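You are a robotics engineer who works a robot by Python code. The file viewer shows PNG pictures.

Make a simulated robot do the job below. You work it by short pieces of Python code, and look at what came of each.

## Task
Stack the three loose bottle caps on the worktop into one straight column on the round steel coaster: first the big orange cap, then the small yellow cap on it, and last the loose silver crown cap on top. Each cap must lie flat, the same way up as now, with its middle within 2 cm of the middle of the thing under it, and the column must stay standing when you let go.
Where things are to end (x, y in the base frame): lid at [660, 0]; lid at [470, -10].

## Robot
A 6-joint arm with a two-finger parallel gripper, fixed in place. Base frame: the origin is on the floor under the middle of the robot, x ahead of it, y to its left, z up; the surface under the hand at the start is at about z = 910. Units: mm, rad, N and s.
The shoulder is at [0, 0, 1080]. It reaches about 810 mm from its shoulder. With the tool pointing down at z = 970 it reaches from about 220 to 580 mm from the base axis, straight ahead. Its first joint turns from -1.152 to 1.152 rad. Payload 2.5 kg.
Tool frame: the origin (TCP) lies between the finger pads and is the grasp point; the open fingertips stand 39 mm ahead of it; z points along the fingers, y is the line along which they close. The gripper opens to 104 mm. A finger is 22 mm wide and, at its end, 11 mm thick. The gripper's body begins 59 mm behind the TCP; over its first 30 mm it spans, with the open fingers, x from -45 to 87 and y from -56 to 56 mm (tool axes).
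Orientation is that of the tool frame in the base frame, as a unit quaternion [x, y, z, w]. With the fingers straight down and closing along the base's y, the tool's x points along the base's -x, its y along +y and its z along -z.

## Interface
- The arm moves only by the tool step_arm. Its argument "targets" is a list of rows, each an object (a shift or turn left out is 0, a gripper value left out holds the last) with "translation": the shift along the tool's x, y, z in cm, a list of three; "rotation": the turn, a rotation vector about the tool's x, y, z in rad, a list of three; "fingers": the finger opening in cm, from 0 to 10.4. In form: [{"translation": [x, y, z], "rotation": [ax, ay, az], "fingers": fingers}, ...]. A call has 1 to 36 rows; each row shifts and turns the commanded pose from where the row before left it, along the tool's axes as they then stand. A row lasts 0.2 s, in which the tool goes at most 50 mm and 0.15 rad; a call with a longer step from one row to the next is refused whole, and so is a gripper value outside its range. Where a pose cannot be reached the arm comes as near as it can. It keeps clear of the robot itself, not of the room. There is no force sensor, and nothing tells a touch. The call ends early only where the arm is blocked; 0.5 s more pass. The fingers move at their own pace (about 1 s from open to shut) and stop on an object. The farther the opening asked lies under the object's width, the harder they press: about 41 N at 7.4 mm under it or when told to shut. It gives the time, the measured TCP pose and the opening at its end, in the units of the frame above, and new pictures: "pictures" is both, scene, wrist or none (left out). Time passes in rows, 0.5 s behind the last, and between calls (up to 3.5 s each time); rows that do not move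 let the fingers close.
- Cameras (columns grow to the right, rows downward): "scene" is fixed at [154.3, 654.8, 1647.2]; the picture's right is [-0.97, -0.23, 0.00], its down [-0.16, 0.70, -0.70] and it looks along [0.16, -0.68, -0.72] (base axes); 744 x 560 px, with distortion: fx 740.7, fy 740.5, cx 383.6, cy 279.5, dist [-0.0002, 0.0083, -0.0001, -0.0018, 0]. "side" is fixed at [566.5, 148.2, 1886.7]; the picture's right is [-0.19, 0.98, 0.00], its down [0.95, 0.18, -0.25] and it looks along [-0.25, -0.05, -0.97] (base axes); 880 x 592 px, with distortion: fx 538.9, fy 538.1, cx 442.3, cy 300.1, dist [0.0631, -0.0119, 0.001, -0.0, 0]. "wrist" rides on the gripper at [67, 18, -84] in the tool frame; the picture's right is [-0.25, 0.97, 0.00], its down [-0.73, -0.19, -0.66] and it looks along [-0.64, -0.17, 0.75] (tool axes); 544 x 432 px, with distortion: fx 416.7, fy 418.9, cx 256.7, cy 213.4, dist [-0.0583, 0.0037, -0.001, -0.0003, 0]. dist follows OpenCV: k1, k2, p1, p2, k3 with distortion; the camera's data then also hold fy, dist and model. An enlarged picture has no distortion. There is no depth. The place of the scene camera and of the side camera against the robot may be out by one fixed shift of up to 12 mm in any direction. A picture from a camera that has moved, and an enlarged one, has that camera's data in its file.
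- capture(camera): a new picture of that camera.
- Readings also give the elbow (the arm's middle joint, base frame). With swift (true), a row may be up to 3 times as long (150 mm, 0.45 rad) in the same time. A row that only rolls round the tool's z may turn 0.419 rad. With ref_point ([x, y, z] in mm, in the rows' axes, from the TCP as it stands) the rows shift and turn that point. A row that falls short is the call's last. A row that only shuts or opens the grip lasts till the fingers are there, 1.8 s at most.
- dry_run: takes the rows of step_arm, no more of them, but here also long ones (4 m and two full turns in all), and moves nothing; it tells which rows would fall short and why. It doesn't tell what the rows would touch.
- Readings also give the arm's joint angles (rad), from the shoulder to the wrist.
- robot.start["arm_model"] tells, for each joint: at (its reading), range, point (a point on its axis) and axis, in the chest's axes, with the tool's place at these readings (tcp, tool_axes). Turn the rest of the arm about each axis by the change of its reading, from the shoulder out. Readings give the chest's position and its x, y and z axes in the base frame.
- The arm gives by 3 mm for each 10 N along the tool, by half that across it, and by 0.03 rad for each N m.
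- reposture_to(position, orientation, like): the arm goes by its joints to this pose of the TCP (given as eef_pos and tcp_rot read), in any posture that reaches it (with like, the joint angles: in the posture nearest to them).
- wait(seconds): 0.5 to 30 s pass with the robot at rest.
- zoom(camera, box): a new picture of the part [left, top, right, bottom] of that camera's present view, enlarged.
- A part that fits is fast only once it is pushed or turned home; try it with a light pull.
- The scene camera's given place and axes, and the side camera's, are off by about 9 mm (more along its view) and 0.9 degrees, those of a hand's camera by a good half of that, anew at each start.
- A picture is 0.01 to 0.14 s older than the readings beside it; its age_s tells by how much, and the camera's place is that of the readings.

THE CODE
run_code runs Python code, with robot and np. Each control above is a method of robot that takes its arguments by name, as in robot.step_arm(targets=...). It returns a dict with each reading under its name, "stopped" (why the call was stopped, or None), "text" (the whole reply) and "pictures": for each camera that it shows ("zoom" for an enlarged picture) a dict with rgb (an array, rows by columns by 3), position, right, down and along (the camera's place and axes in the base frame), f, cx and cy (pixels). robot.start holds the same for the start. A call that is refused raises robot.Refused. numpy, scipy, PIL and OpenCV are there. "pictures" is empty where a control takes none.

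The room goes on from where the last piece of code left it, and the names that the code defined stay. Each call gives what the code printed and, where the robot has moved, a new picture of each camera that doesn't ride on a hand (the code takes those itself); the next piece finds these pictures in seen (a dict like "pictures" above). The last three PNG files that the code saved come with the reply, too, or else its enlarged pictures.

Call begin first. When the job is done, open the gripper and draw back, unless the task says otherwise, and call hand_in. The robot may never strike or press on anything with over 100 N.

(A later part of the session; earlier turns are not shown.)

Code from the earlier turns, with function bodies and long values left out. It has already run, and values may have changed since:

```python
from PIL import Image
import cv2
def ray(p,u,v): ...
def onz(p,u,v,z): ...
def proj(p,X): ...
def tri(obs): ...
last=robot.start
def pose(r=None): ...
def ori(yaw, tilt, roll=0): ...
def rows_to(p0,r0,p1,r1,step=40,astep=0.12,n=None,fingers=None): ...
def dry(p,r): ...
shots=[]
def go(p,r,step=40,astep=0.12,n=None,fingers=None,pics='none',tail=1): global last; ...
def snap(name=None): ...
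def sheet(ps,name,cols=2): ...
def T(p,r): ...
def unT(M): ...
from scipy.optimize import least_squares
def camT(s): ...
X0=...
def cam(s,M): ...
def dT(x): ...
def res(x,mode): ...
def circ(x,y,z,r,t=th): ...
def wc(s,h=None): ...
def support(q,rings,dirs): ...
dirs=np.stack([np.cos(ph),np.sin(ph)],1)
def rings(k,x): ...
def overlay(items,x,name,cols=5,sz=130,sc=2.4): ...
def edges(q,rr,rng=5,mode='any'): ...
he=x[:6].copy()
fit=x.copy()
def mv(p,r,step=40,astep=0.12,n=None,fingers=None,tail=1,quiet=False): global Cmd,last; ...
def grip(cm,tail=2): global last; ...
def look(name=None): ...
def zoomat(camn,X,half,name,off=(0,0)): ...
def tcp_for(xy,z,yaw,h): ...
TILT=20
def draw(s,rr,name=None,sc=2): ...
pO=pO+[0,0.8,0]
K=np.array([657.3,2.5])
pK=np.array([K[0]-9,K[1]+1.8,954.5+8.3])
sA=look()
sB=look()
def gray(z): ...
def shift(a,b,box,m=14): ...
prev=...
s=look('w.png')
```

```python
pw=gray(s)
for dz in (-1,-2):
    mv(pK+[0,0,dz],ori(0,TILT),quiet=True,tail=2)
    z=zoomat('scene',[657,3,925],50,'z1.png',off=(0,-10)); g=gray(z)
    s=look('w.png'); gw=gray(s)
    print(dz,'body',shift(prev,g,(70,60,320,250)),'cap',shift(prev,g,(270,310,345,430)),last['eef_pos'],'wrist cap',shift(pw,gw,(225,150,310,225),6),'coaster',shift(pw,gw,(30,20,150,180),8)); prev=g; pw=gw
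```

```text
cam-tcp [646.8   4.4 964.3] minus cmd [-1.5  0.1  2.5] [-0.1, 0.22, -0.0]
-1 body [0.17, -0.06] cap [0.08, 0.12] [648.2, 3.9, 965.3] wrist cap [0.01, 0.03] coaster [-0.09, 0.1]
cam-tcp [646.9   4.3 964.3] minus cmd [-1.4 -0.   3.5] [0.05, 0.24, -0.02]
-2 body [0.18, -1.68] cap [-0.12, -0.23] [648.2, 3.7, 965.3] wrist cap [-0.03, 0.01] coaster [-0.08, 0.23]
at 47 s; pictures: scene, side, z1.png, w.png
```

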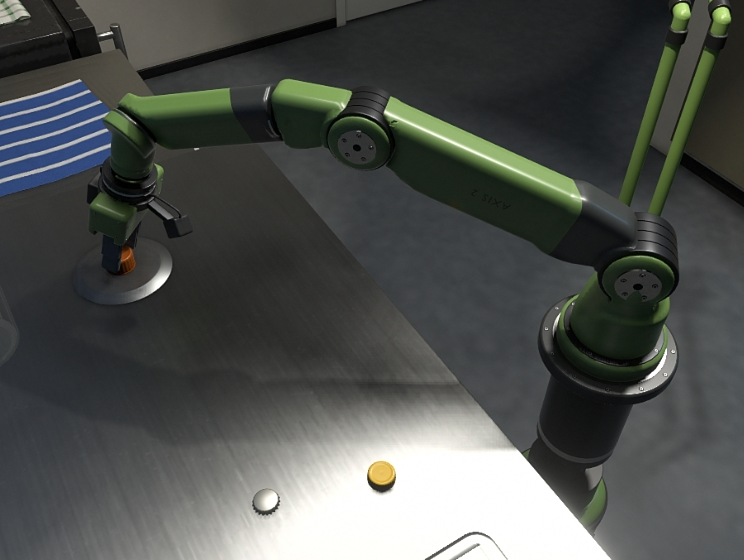

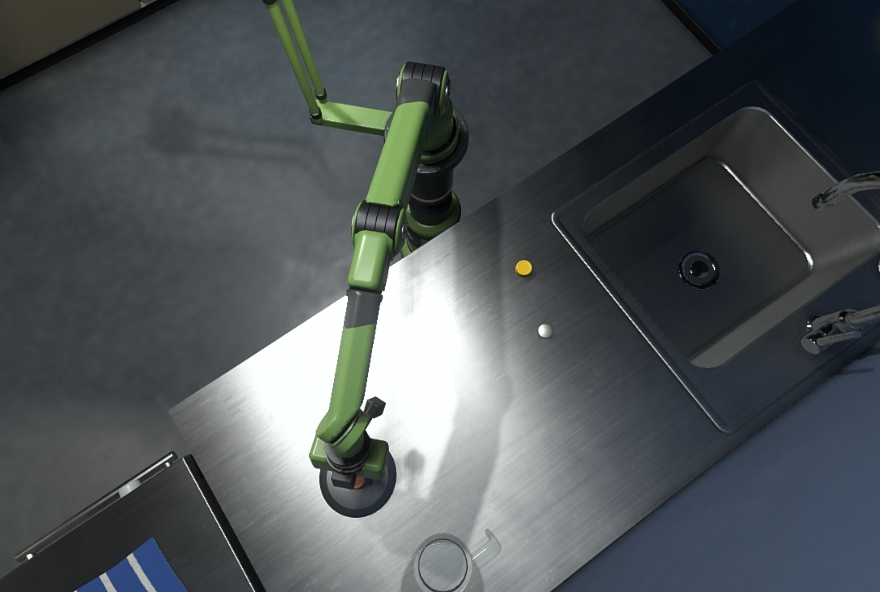

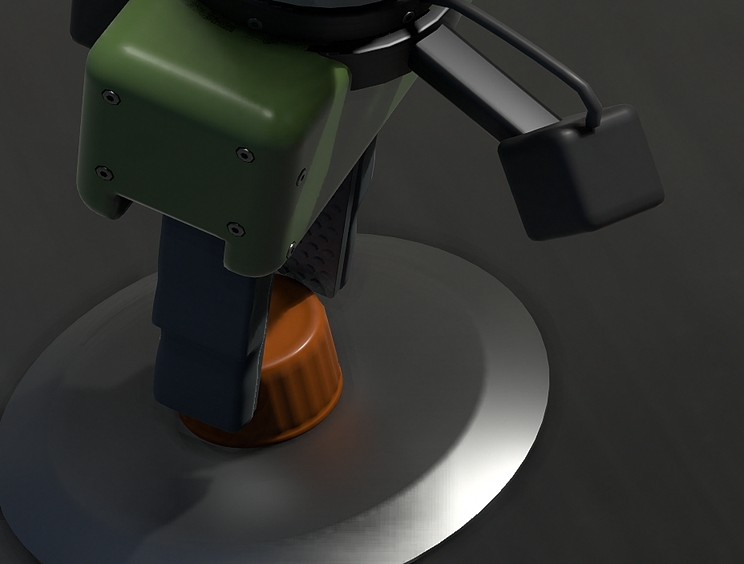

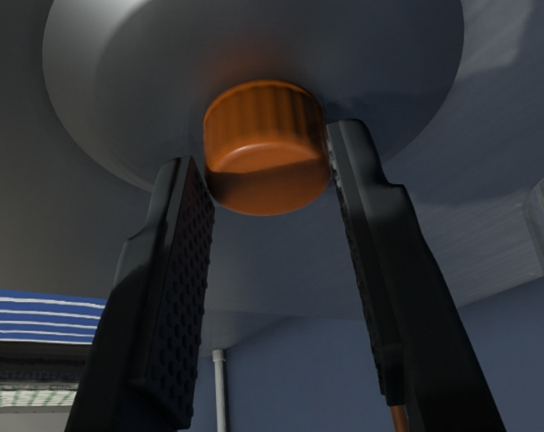

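```python
mv(pK+[0,0,1.8],ori(0,TILT),tail=2)
grip(4.4); grip(6.0)
s1=look()
mv(pK+[-8,0,40],ori(0,TILT),step=12)
s2=look()
mv([585,0,1020],ori(0,12),step=25,fingers=9)
s3=look()
oK=[(657.3,2.5,920,19.6),(657.3,2.5,942.5,19.3),(657.3,2.5,944,17.8)]
sheet([draw(s,oK+rings('k',fit),sc=1.3) for s in (s1,s2,s3)],'w.png',3)
zoomat('scene',[657,3,925],50,'z1.png',off=(0,-10));
zoomat('side',[657,3,925],55,'z2.png',off=(0,0));
```

```text
cmd [648.3   4.3 964.6] err [-1.4 -0.9  0. ] ang [0.11, 0.3, 0.02] gap 39.3 stopped None
gap 44.3 pos [646.9, 3.3, 964.5] None
gap 60.4 pos [646.9, 3.3, 964.6] None
cam-tcp [647.1   3.3 966. ] minus cmd [-1.2 -1.   1.4] [-0.0, 0.34, 0.08]
cmd [ 640.3    4.3 1002.8] err [-1.3  0.3  0.3] ang [0.11, 0.3, 0.02] gap 60.4 stopped None
cam-tcp [ 639.9    3.6 1003.5] minus cmd [-0.4 -0.7  0.7] [-0.01, 0.3, -0.07]
cmd [ 585.    0. 1020.] err [-1.1 -0.   1.3] ang [0.01, 0.07, -0.11] gap 90.4 stopped None
cam-tcp [ 584.3   -0.6 1022.1] minus cmd [-0.7 -0.6  2.1] [0.05, 0.07, -0.03]
at 52 s; pictures: scene, side, z1.png, z2.png
```

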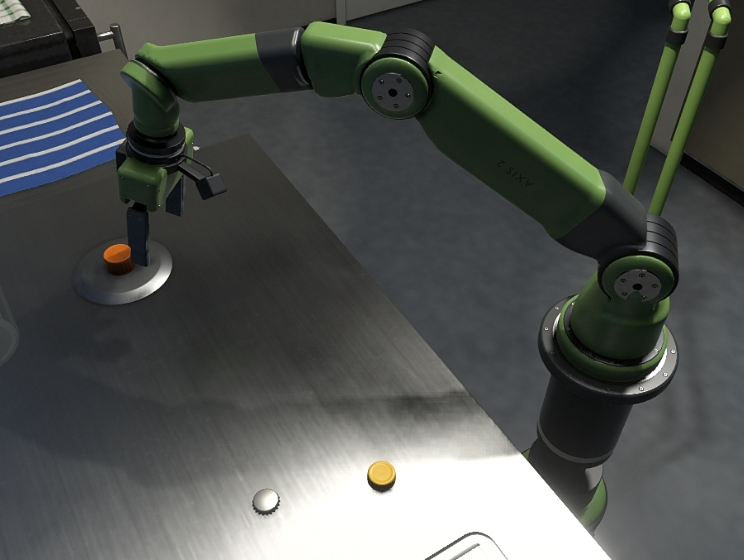

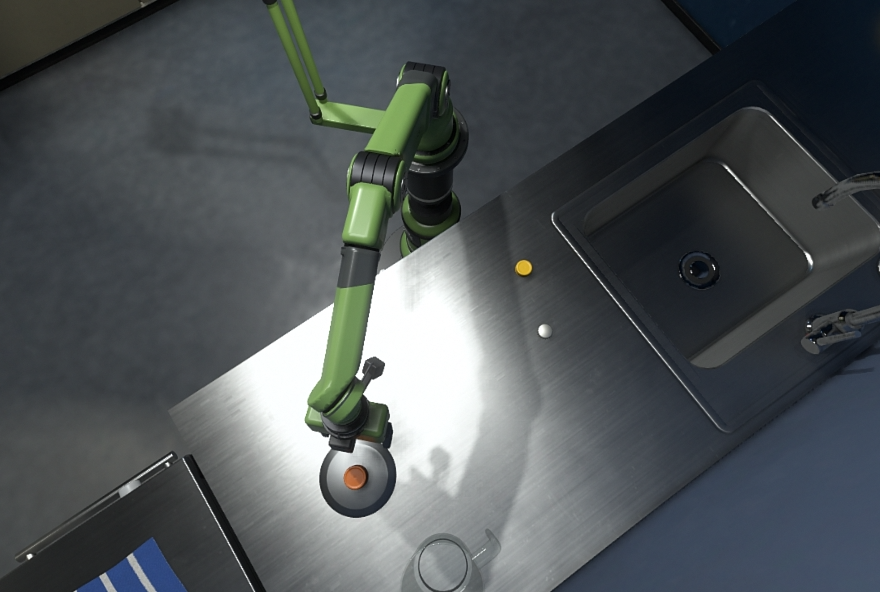

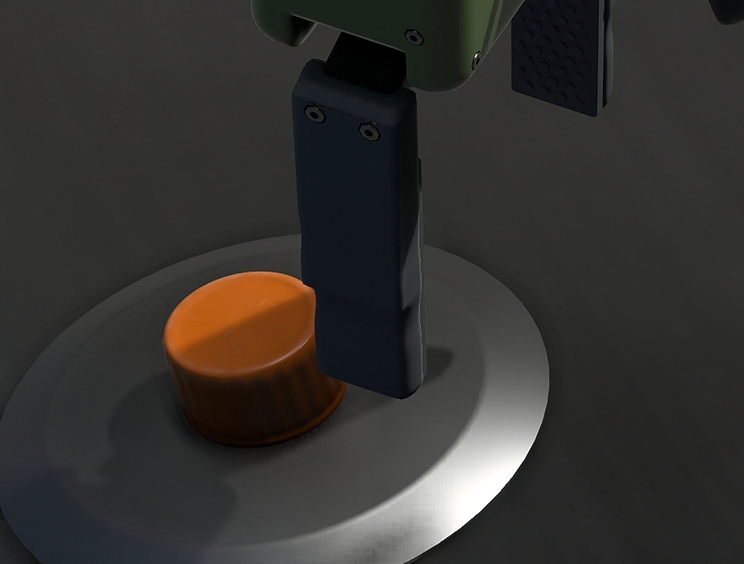

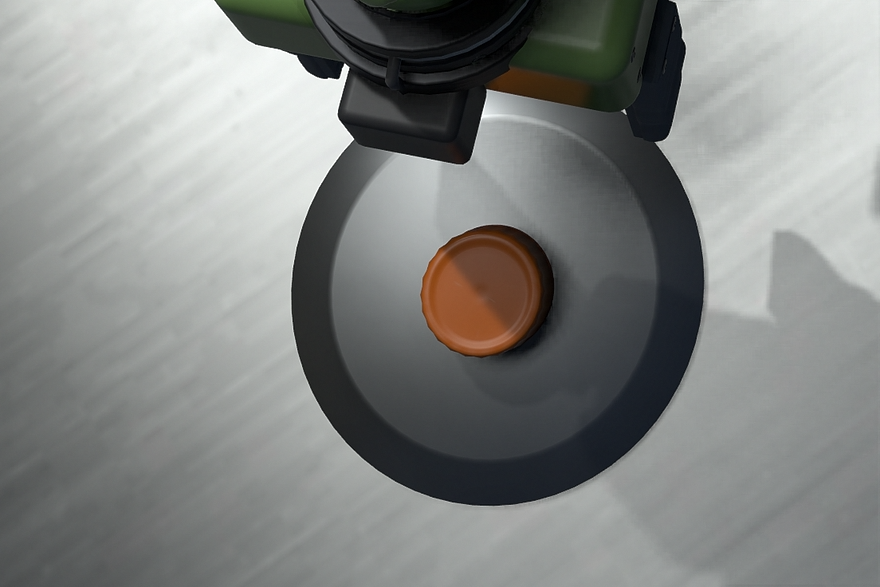

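```python
def cyl(a,h): return [(a[0],a[1],a[2]-h,a[3]),(a[0],a[1],a[2]-1.5,a[3]-.3),(a[0],a[1],a[2],a[3]-1.8)]
def fitcyl(ss,a,h,rfix=True,mode='chroma',model=None):
    a=np.array(a,float); model=model or cyl; a0=a.copy()
    for it in range(4):
        E=[edges(wc(s),model(a,h),7 if it<2 else 3,mode) for s in ss]
        def rs(b):
            return np.concatenate([(support(wc(s),model(b,h),dirs[e[:,0].astype(int)])[0]-e[:,1])*np.minimum(1,e[:,2]/15) for s,e in zip(ss,E) if len(e)]+[[(b[3]-a0[3])*(30 if rfix else 0)]])
        f=least_squares(rs,a,loss='soft_l1',f_scale=.5); a=f.x
    return a
for ss in ([s1],[s2],[s3],[s1,s2,s3]): print(fitcyl(ss,[657.3,2.5,944,19.4],24))
print('ref before pick',fitcyl([shots[15]],[472.4,-8.4,934,19.4],24),fitcyl([shots[16]],[472.4,-8.4,934,19.4],24))
YY=45
mv([420,130,1040],ori(20,15),fingers=5.6)
pY=tcp_for([232.8,232.5],953,YY,8)
mv(pY+[0,0,35],ori(YY,TILT))
s=look(); draw(s,rings('y',fit),'w.png'); print(last['joint angles'], fitcyl([s],[232.8,232.5,921.5,15.8],11.5))
```

```text
[658.3   2.5 943.   19.4]
[658.5   1.9 942.4  19.4]
[658.3   2.4 943.4  19.4]
[658.2   2.3 943.1  19.4]
ref before pick [471.7  -8.4 933.9  19.4] [473.2  -8.6 933.1  19.4]
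cmd [ 420.  130. 1040.] err [-0.6 -1.   0.6] ang [-0.04, 0.06, -0.37] gap 56.7 stopped None
cmd [227.1 226.8 988. ] err [ 1.6 -0.6  3.2] ang [-0.08, -0.08, -0.38] gap 56.7 stopped None
cam-tcp [226.6 226.5 990.6] minus cmd [-0.6 -0.4  2.6] [-0.08, -0.05, -0.31]
[-0.785, 0.173, 0.0, 2.409, -0.079, 0.243, -0.038] [231.8 232.1 922.3  15.8]
at 56 s; pictures: scene, side, w.png
```

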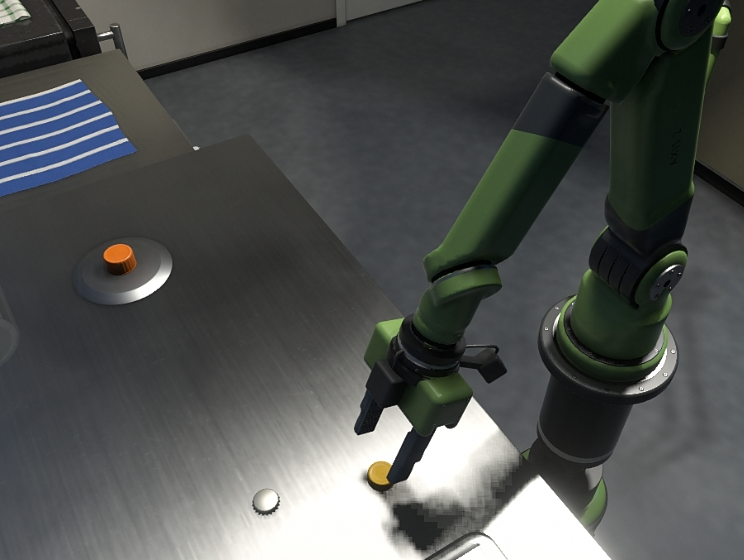

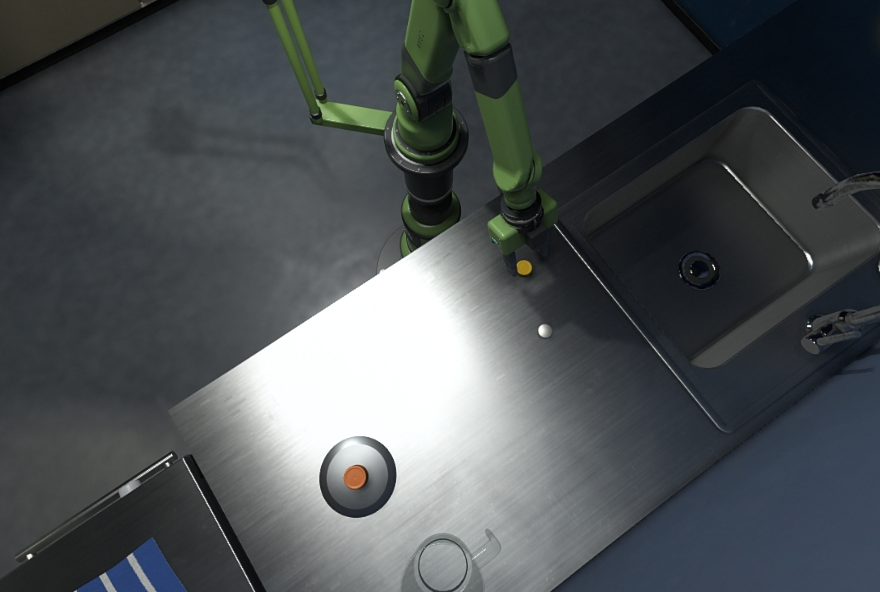

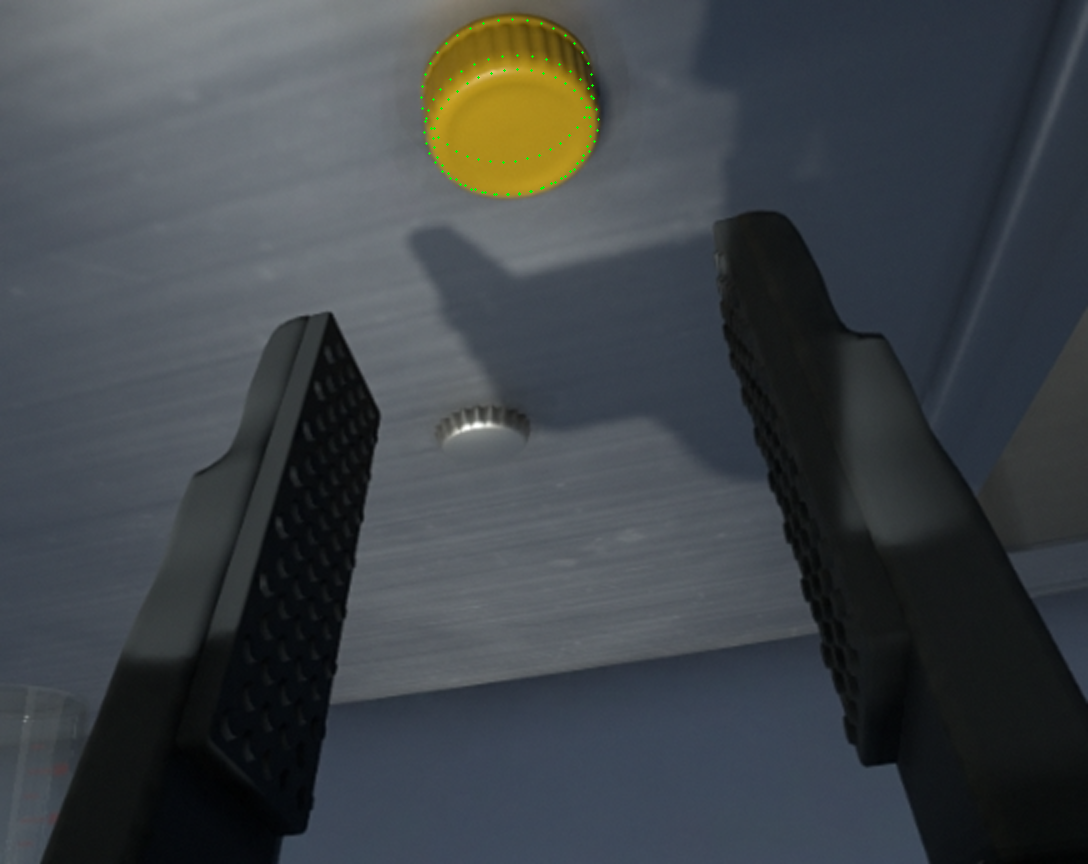

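```python
mv(pY+[0,0,10],ori(YY,TILT),step=10); print(last['joint angles'])
mv(pY,ori(YY,TILT),step=5); print(last['joint angles'])
s=look(); draw(s,rings('y',fit),'w.png'); a=fitcyl([s],[232.8,232.5,921.5,15.8],12.5); print(a, 'rel', ori(YY,0).inv().apply(a[:3]-s['tp']))
zoomat('scene',[233,232,925],45,'z1.png',off=(0,-10));
```

```text
cmd [227.1 226.8 963. ] err [0.9 0.3 2.7] ang [0.04, -0.03, -0.47] gap 56.7 stopped None
[-0.785, 0.255, 0.0, 2.442, -0.058, 0.11, 0.007]
cmd [227.1 226.8 953. ] err [0.1 0.2 1.5] ang [0.04, -0.03, -0.47] gap 56.7 stopped None
[-0.785, 0.288, 0.0, 2.456, -0.061, 0.056, 0.04]
cam-tcp [226.3 226.4 954.7] minus cmd [-0.8 -0.4  1.7] [-0.09, -0.0, -0.33]
[233.6 232.6 921.2  15.8] rel [-9.5 -0.8 33.5]
at 58 s; pictures: scene, side, w.png, z1.png
```

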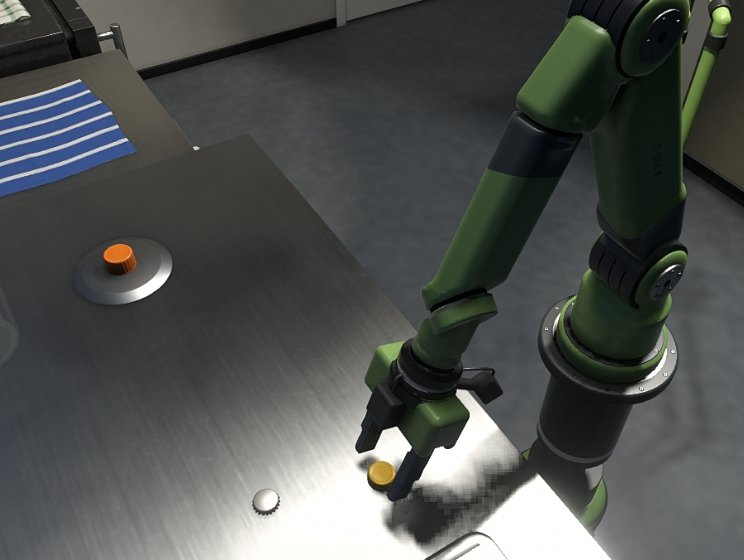

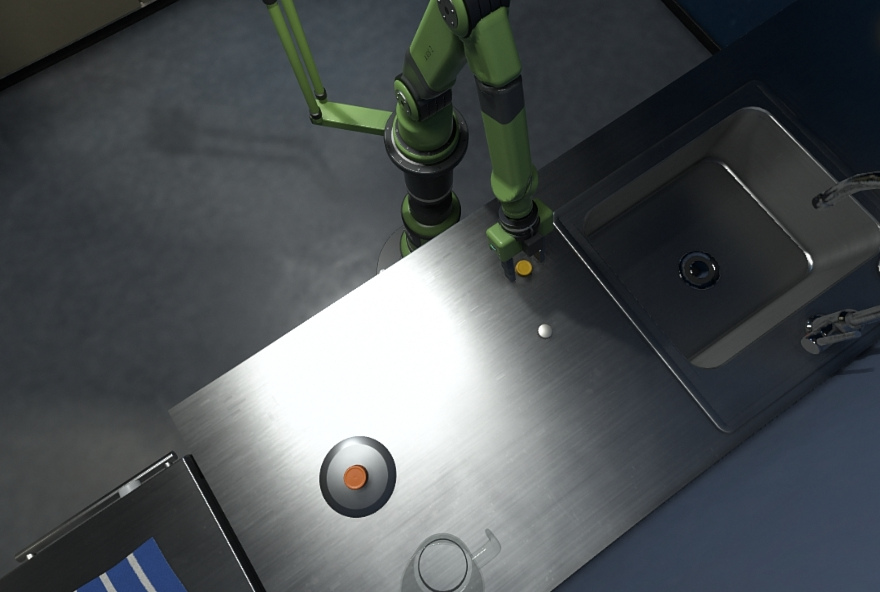

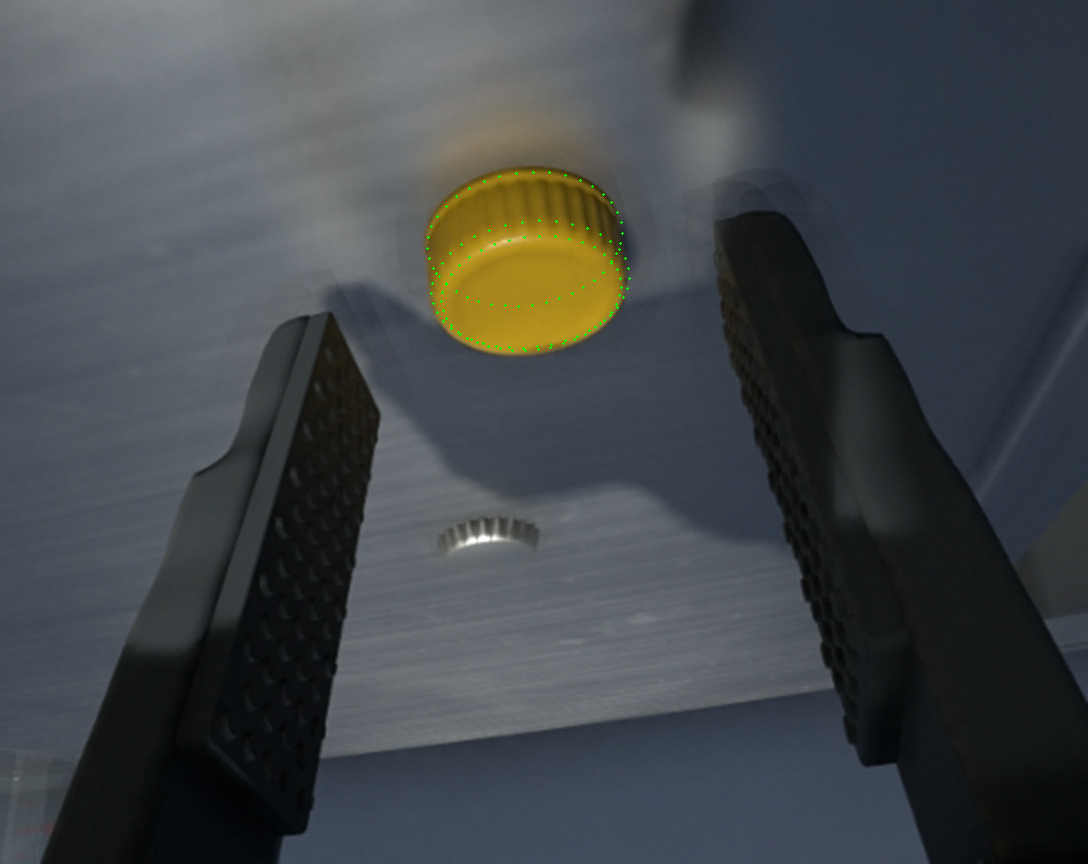

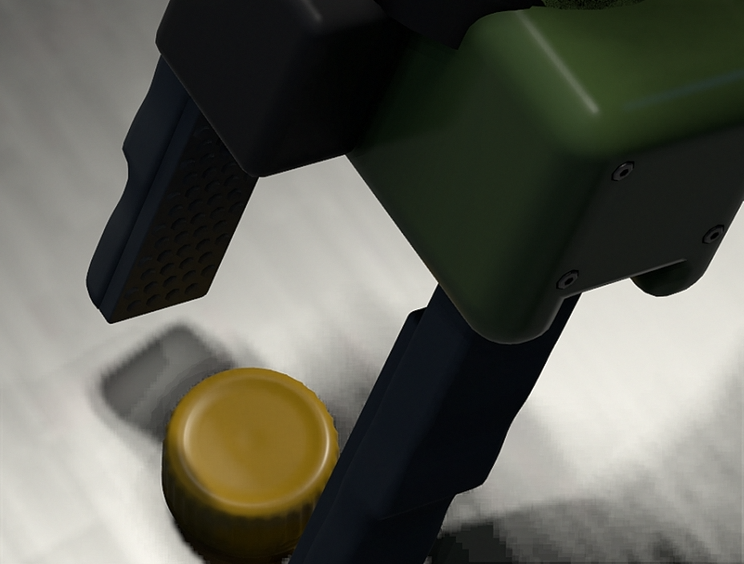

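```python
pY=pY+ori(YY,0).apply([-1,-0.5,2])
mv(pY,ori(YY,TILT),tail=2)
s0=look(); a=fitcyl([s0],[232.8,232.5,921.5,15.8],13); print(a, 'rel', ori(YY,0).inv().apply(a[:3]-s0['tp']))
grip(3.7); grip(2.55,3)
sA=look(); a=fitcyl([sA],[232.8,232.5,921.5,15.8],13); print(a, 'rel', ori(YY,0).inv().apply(a[:3]-sA['tp']))
mv(pY+[0,0,10],ori(YY,TILT),step=5)
mv(pY+[0,0,45],ori(YY,TILT),step=18)
sB=look()
sheet([draw(sA,[],sc=1.5),draw(sB,[],sc=1.5)],'w.png'); sYgrasp=sA
```

```text
cmd [228.2 227.2 951. ] err [0.1 1.6 0.8] ang [0.04, -0.03, -0.47] gap 56.7 stopped None
cam-tcp [227.2 227.4 953.2] minus cmd [-1.   0.3  2.2] [-0.11, -0.02, -0.37]
[234.4 233.9 921.3  15.8] rel [-9.7 -0.6 32. ]
gap 37.1 pos [228.3, 228.7, 951.8] None
gap 25.4 pos [228.3, 228.7, 951.8] None
cam-tcp [227.2 227.4 953.2] minus cmd [-1.   0.3  2.2] [-0.11, -0.02, -0.37]
[234.3 233.9 921.4  15.8] rel [-9.6 -0.5 31.8]
cmd [228.2 227.2 961. ] err [ 0.5 -0.8  0.9] ang [0.04, -0.03, -0.47] gap 25.4 stopped None
cmd [228.2 227.2 996. ] err [-0.7  1.7  0.9] ang [0.02, -0.04, -0.36] gap 25.4 stopped None
cam-tcp [226.6 227.  997.5] minus cmd [-1.6 -0.1  1.5] [-0.03, -0.01, -0.28]
at 63 s; pictures: scene, side, w.png
```

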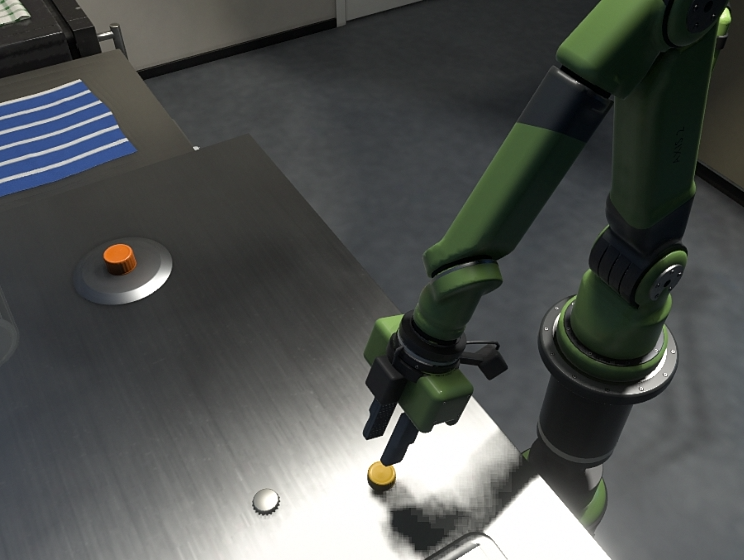

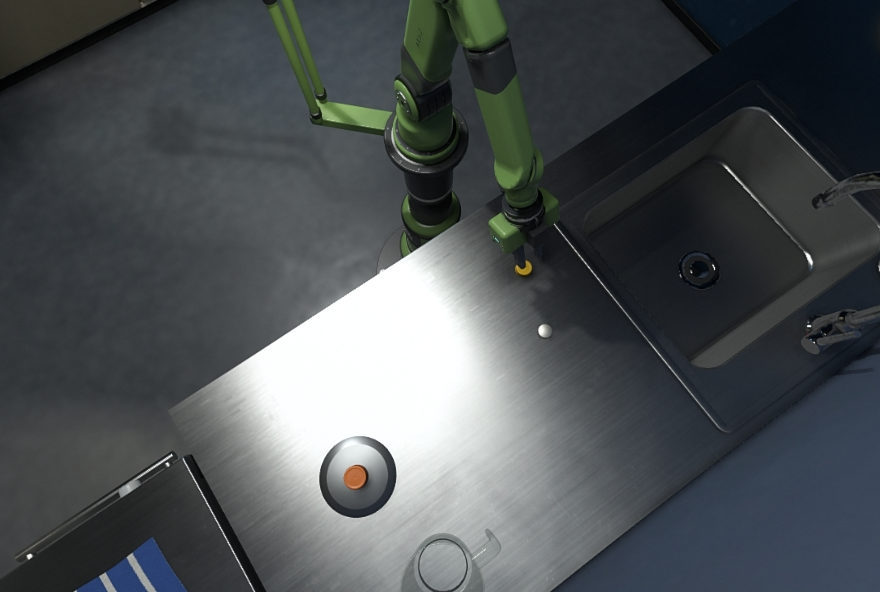

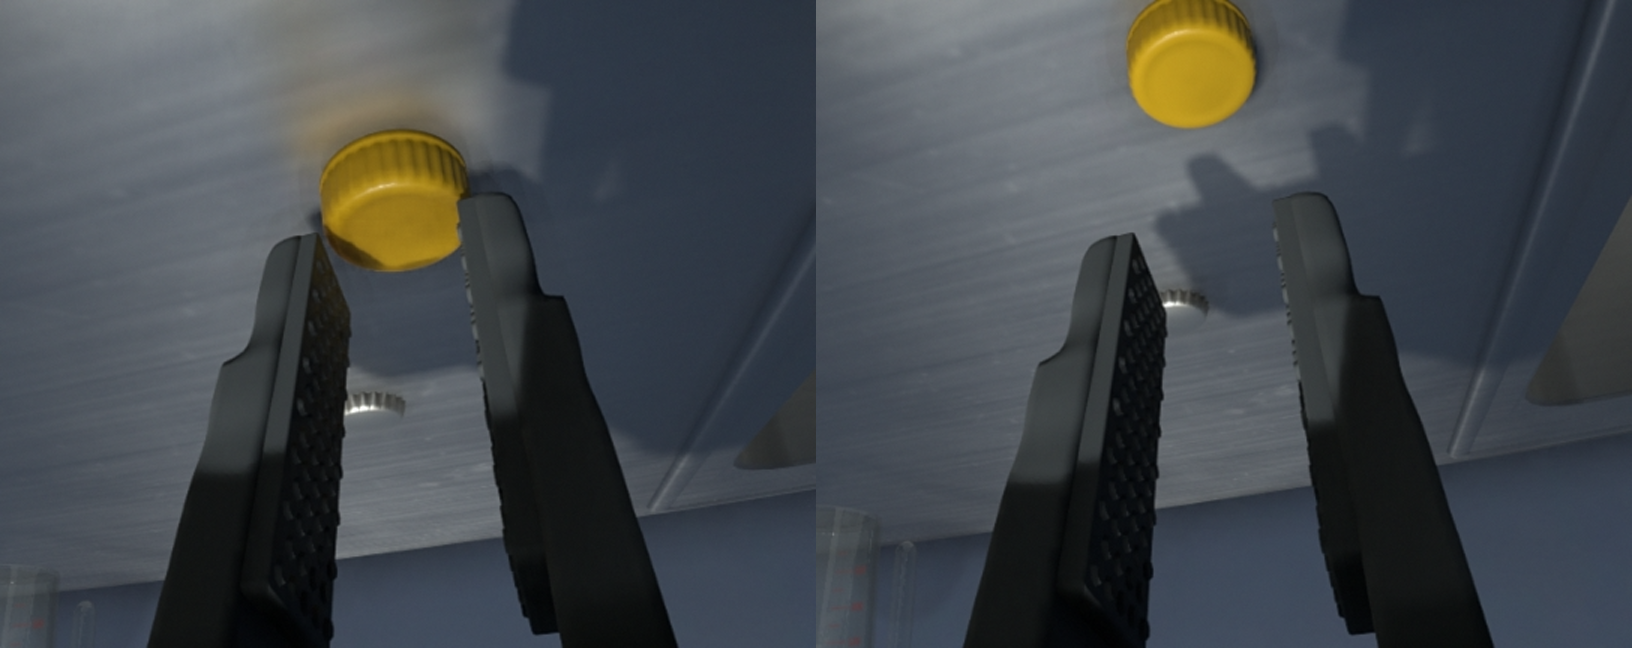

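```python
q=cam(shots[0],X0@dT(he)); print(q['position'])
L={104.2:(103,158),63.9:(153,156),56.7:(164.5,156),39.3:(190.5,156),25.4:(211.5,155.5)}
Rr={104.2:(433,79),63.9:(370,105),56.7:(357,110.5),39.3:(327,123),25.4:(305,133)}
L2={104.2:(131,204),63.9:(180,207),56.7:(190,207),39.3:(214,208),25.4:(233.5,209)}
for g in L:
    out=[]
    for uv,y in ((L[g],-g/2),(L2[g],-g/2),(Rr[g],g/2)):
        o,r=ray(q,*uv); out.append(o+r*(y-o[1])/r[1])
    print(g,*out)
z=robot.zoom(camera='wrist',box=[180,100,380,260])['pictures']['zoom']; Image.fromarray(z['rgb']).save('z2.png')
zoomat('scene',[228,227,960],45,'z1.png',off=(0,0));
```

```text
[ 72.2  15.3 -75.9]
104.2 [ 12.5 -52.1  36.5] [ -7.8 -52.1  36.8] [11.2 52.1 38.9]
63.9 [ 13.9 -31.9  27.6] [ -7.3 -31.9  28.4] [12.9 32.  29.3]
56.7 [ 13.4 -28.4  26.9] [ -7.4 -28.4  27.4] [11.8 28.4 30. ]
39.3 [ 13.6 -19.6  23.2] [ -6.9 -19.6  23.8] [ 9.2 19.6 31.4]
25.4 [ 14.6 -12.7  19.3] [ -5.8 -12.7  20. ] [ 3.  12.7 39. ]
at 63 s; pictures: z2.png, z1.png
```

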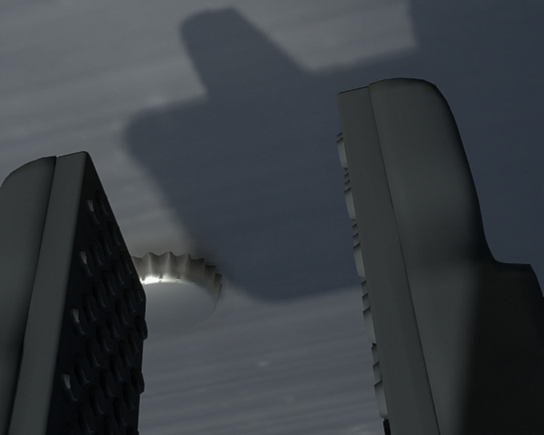

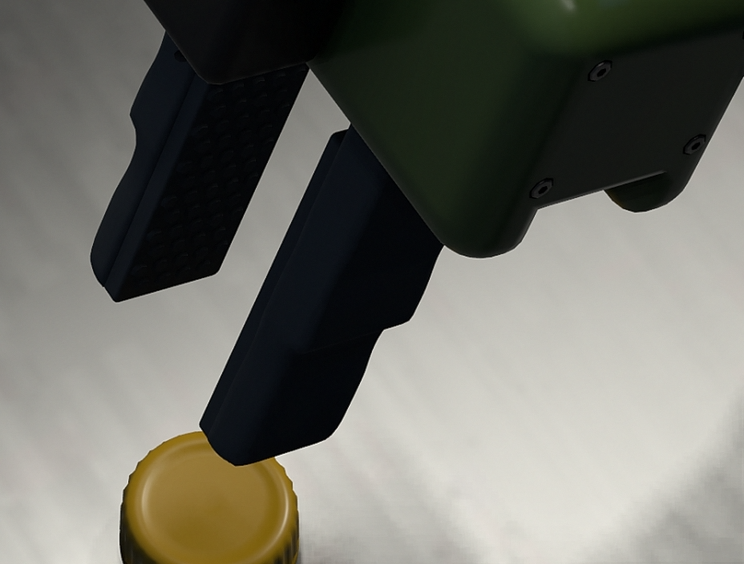

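```python
gs=list(L)
def rf(v):
    x1,x2,d,y0=v[:4]; r=[]
    for g,z in zip(gs,v[4:]):
        r+=list(proj(q,[x1,y0-g/2-d,z])[0]-L[g])+list(proj(q,[x2,y0-g/2-d,z])[0]-L2[g])+list(proj(q,[x1,y0+g/2+d,z])[0]-Rr[g])
    return r
f=least_squares(rf,[11,-11,0,0,39,30,29,25,22]); print(f.x,np.round(f.fun,1))
print(np.polyfit(gs,f.x[4:],1).round(3).tolist())
```

```text
[11.3 -9.8  0.8 -0.7 39.1 31.9 30.7 27.5 24.9] [-0.3 -0.5  0.1  0.8  0.3 -0.7  1.5  0.3 -0.  -0.1 -0.8  0.8  0.1 -0.2
 -0.5 -0.   0.2  0.1 -0.4 -0.7 -0.8  0.   1.1  0.2  0.2 -0.5 -0.3  0.
 -0.5  0.6]
[0.179, 20.438]
at 63 s; pictures: none, as the robot has not moved
```

```python
def corner(g,t=TILT):
    zt=20.44+0.179*g; t=np.radians(t); return -11*np.cos(t)+zt*np.sin(t), -11*np.sin(t)-zt*np.cos(t)
print(corner(32),corner(44))
YY=15
pY=tcp_for([233.3,233],941.5,YY,4.5)
mv(pY+[0,0,50],ori(YY,TILT),fingers=4.4,astep=0.08,tail=3); print(last['joint angles'])
mv(pY+[0,0,20],ori(YY,TILT),step=10); print(last['joint angles'])
s=look(); a=fitcyl([s],[233,233,921.5,15.8],12.5); print(a, 'rel', ori(YY,0).inv().apply(a[:3]-s['tp']))
draw(s,cyl(a,12.5),'w.png');
```

```text
(np.float64(-1.3866357180988942), np.float64(-28.352098077308007)) (np.float64(-0.651976450235356), np.float64(-30.37055782675614))
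cmd [229.  231.8 991.5] err [ 1.3 -0.7  0.7] ang [-0.03, -0.09, -0.2] gap 44.4 stopped None
[-0.927, 0.206, 0.0, 2.346, -0.724, 0.438, 1.108]
cmd [229.  231.8 961.5] err [ 0.1 -0.9  0.3] ang [-0.03, -0.09, -0.2] gap 44.4 stopped None
[-0.929, 0.297, 0.0, 2.388, -0.962, 0.325, 1.421]
cam-tcp [226.7 231.2 962.3] minus cmd [-2.3 -0.6  0.8] [-0.11, 0.14, -0.23]
[233.  232.3 921.3  15.8] rel [-6.3 -0.6 40.9]
at 66 s; pictures: scene, side, w.png
```

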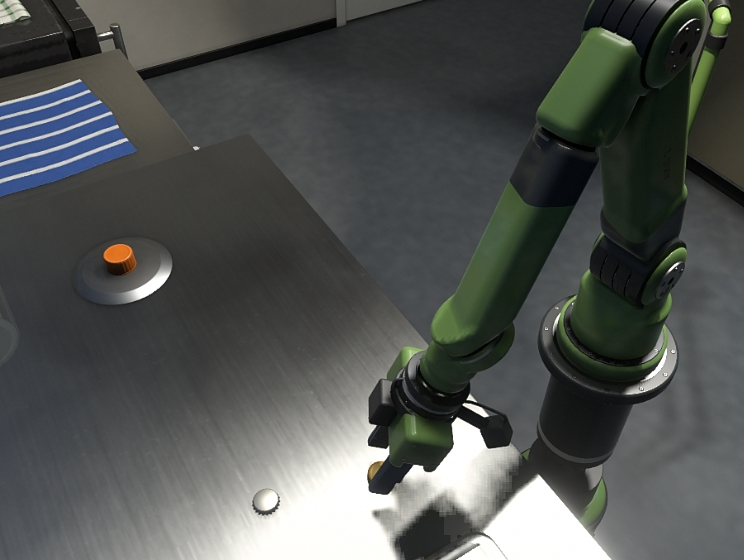

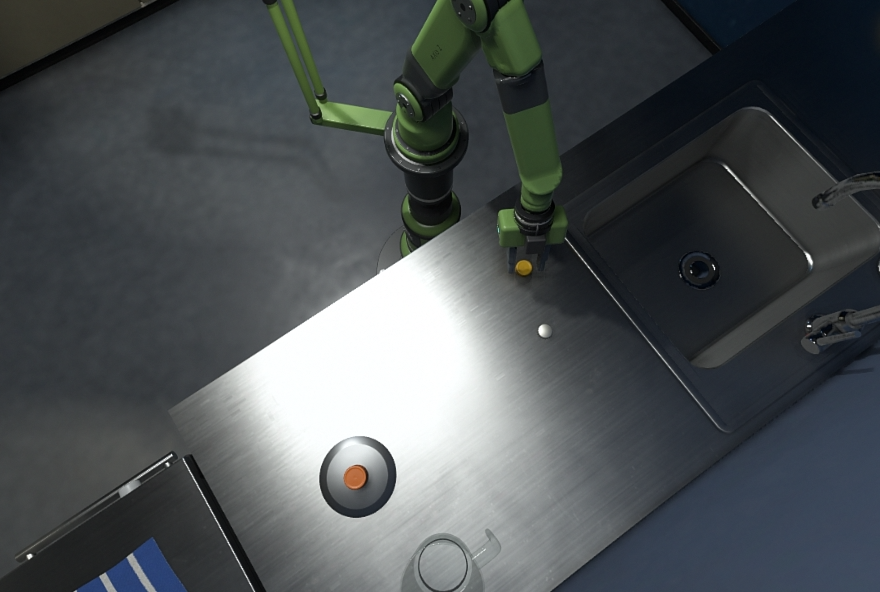

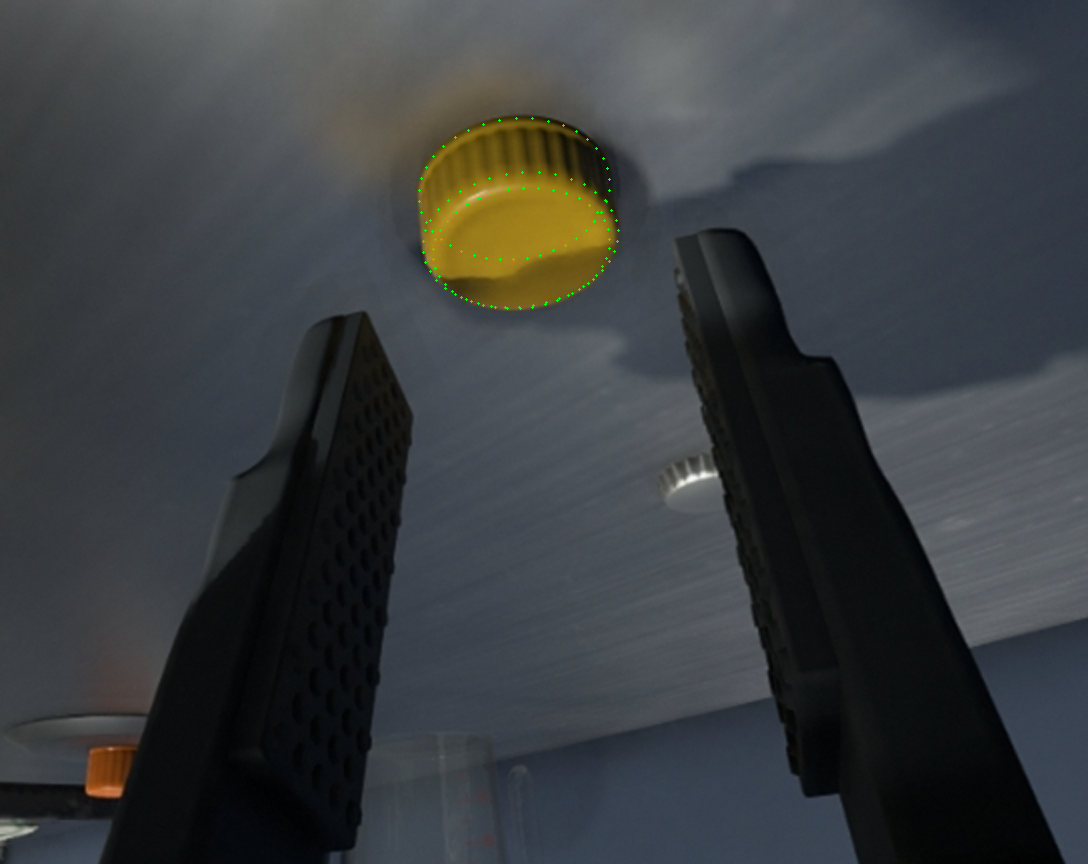

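```python
pY=pY+ori(YY,0).apply([-1,0,0])
mv(pY+[0,0,6],ori(YY,TILT),step=7)
mv(pY,ori(YY,TILT),step=3,tail=2)
s0=look(); a=fitcyl([s0],[233,233,921.5,15.8],12.5); print(a, 'rel', ori(YY,0).inv().apply(a[:3]-s0['tp']))
grip(3.6); grip(2.5,3)
sA=look(); a=fitcyl([sA],[233,233,921.5,15.8],12.5); relY=ori(YY,0).inv().apply(a[:3]-sA['tp']); print(a, 'rel', relY)
if last['finger_gap']>28:
    mv(pY+[0,0,10],ori(YY,TILT),step=5)
    mv(pY+[0,0,45],ori(YY,TILT),step=18)
sB=look()
sheet([draw(s0,[],sc=1),draw(sA,[],sc=1),draw(sB,[],sc=1)],'w.png',3); sYgrasp=sA
zoomat('scene',[228,227,960],45,'z1.png',off=(0,0));
```

```text
cmd [229.9 232.1 947.5] err [ 1.1 -0.2  0.3] ang [-0.16, 0.01, -0.21] gap 44.4 stopped None
cmd [229.9 232.1 941.5] err [-0.9 -1.1  0.2] ang [-0.18, 0.01, -0.1] gap 44.4 stopped None
cam-tcp [228.7 231.7 943.1] minus cmd [-1.2 -0.4  1.6] [-0.17, 0.12, -0.2]
[234.2 232.  921.7  15.8] rel [-5.4 -1.1 21.3]
gap 36.6 pos [229.0, 231.0, 941.7] None
gap 31.6 pos [229.0, 231.0, 941.7] None
cam-tcp [228.7 231.8 943.1] minus cmd [-1.2 -0.3  1.6] [-0.17, 0.13, -0.2]
[233.8 231.9 922.2  15.8] rel [-5.  -1.2 20.9]
cmd [229.9 232.1 951.5] err [-0.6  0.4  0.8] ang [-0.07, 0.0, -0.07] gap 31.6 stopped None
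cmd [229.9 232.1 986.5] err [-1.   0.2  1. ] ang [-0.18, 0.01, -0.1] gap 31.6 stopped None
cam-tcp [227.4 231.6 987.4] minus cmd [-2.5 -0.5  0.9] [-0.07, 0.01, -0.09]
at 72 s; pictures: scene, side, w.png, z1.png
```

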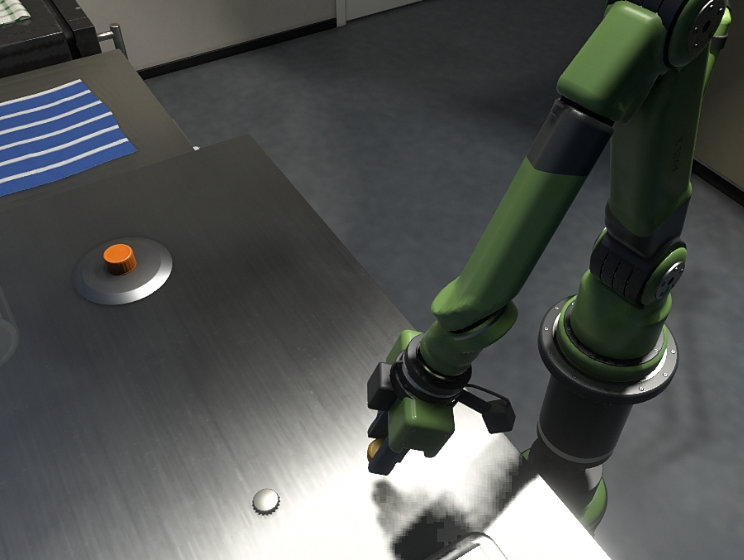

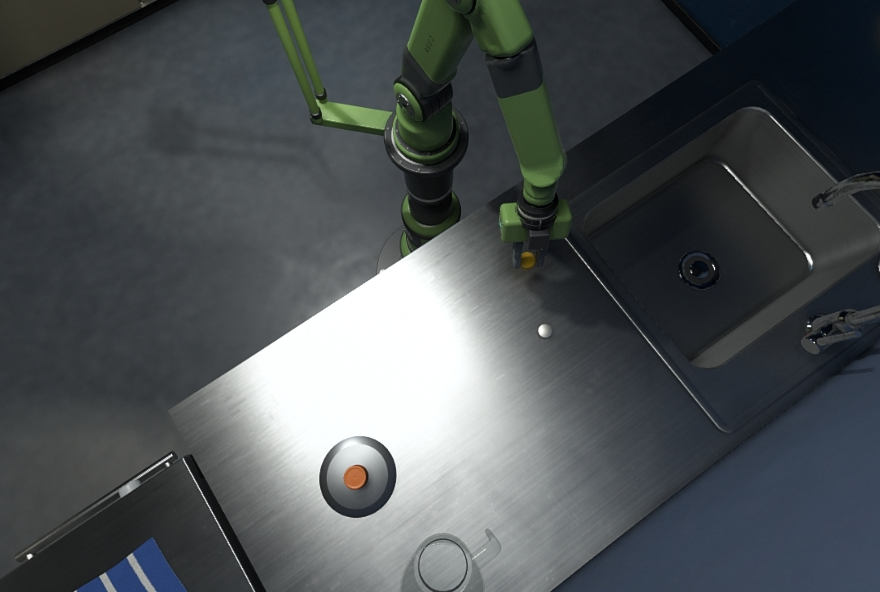

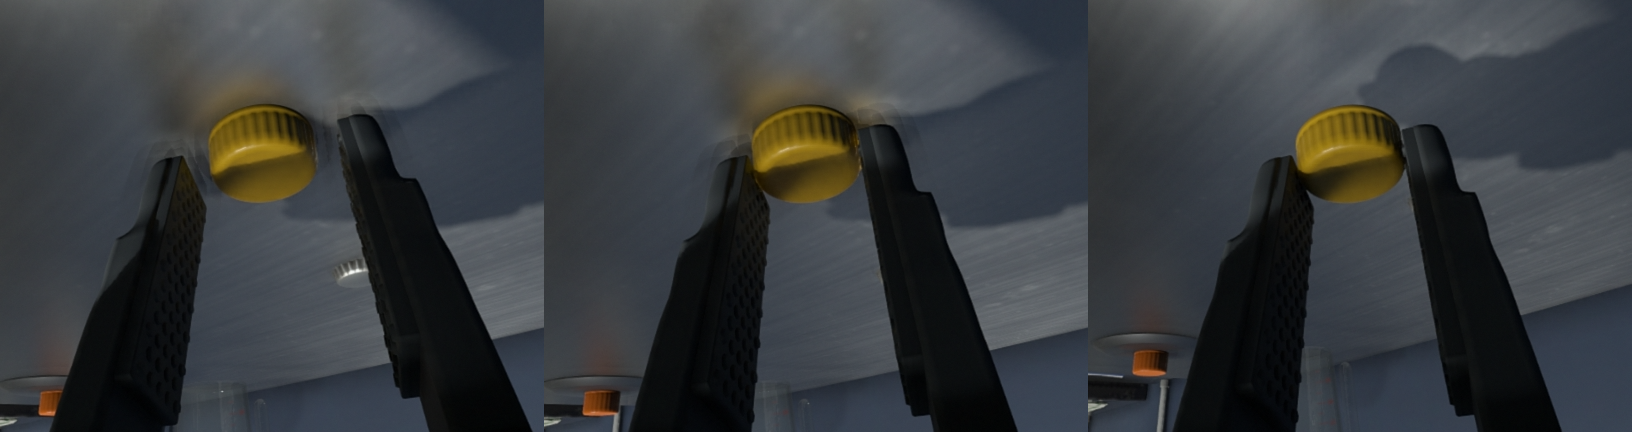

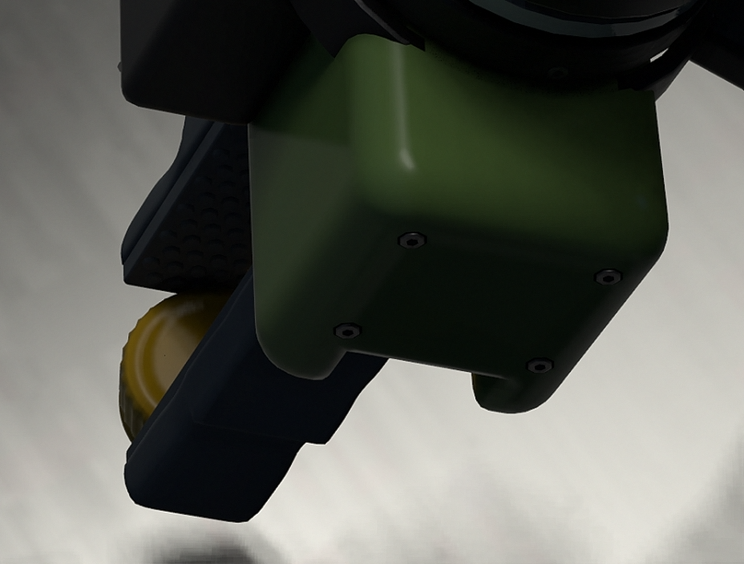

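```python
mv([420,120,1010],ori(10,TILT),step=30)
pP=np.array([654,4,976.5])
mv(pP+[-50,0,25],ori(0,TILT),step=30)
s1=look(); a=fitcyl([s1],[658.3,2.3,943.1,19.4],24); print('orange',a)
mv(pP+[0,0,15],ori(0,TILT),step=12)
s2=look(); print(last['joint angles'])
yy=fitcyl([s2],np.r_[s2['tp']+[5,-1.2,-21],15.8],12.5); print('yellow',yy,yy[:3]-s2['tp'])
sheet([draw(s1,cyl(a,24),sc=1.5),draw(s2,cyl([658.3,2.3,943.1,19.4],24)+cyl(yy,12.5),sc=1.5)],'w.png')
zoomat('scene',[657,3,945],47,'z1.png',off=(0,-5));
```

```text
cmd [ 420.  120. 1010.] err [ 0.5 -1.3  1.2] ang [0.15, 0.01, -0.3] gap 31.6 stopped None
cmd [ 604.     4.  1001.5] err [-1.1 -2.3  0.8] ang [0.13, 0.08, -0.09] gap 31.6 stopped None
cam-tcp [ 602.4    0.4 1003. ] minus cmd [-1.6 -3.6  1.5] [0.02, 0.13, -0.06]
orange [656.9   1.8 944.   19.4]
cmd [654.    4.  991.5] err [-1.2 -1.2  0. ] ang [0.13, 0.19, -0.09] gap 31.6 stopped None
cam-tcp [651.7   3.3 992.9] minus cmd [-2.3 -0.7  1.4] [0.03, 0.15, -0.05]
[-0.003, 1.134, 0.0, 0.562, -0.361, 1.295, -0.356]
yellow [657.2   2.  971.6  15.8] [  5.5  -1.3 -21.2]
at 78 s; pictures: scene, side, w.png, z1.png
```

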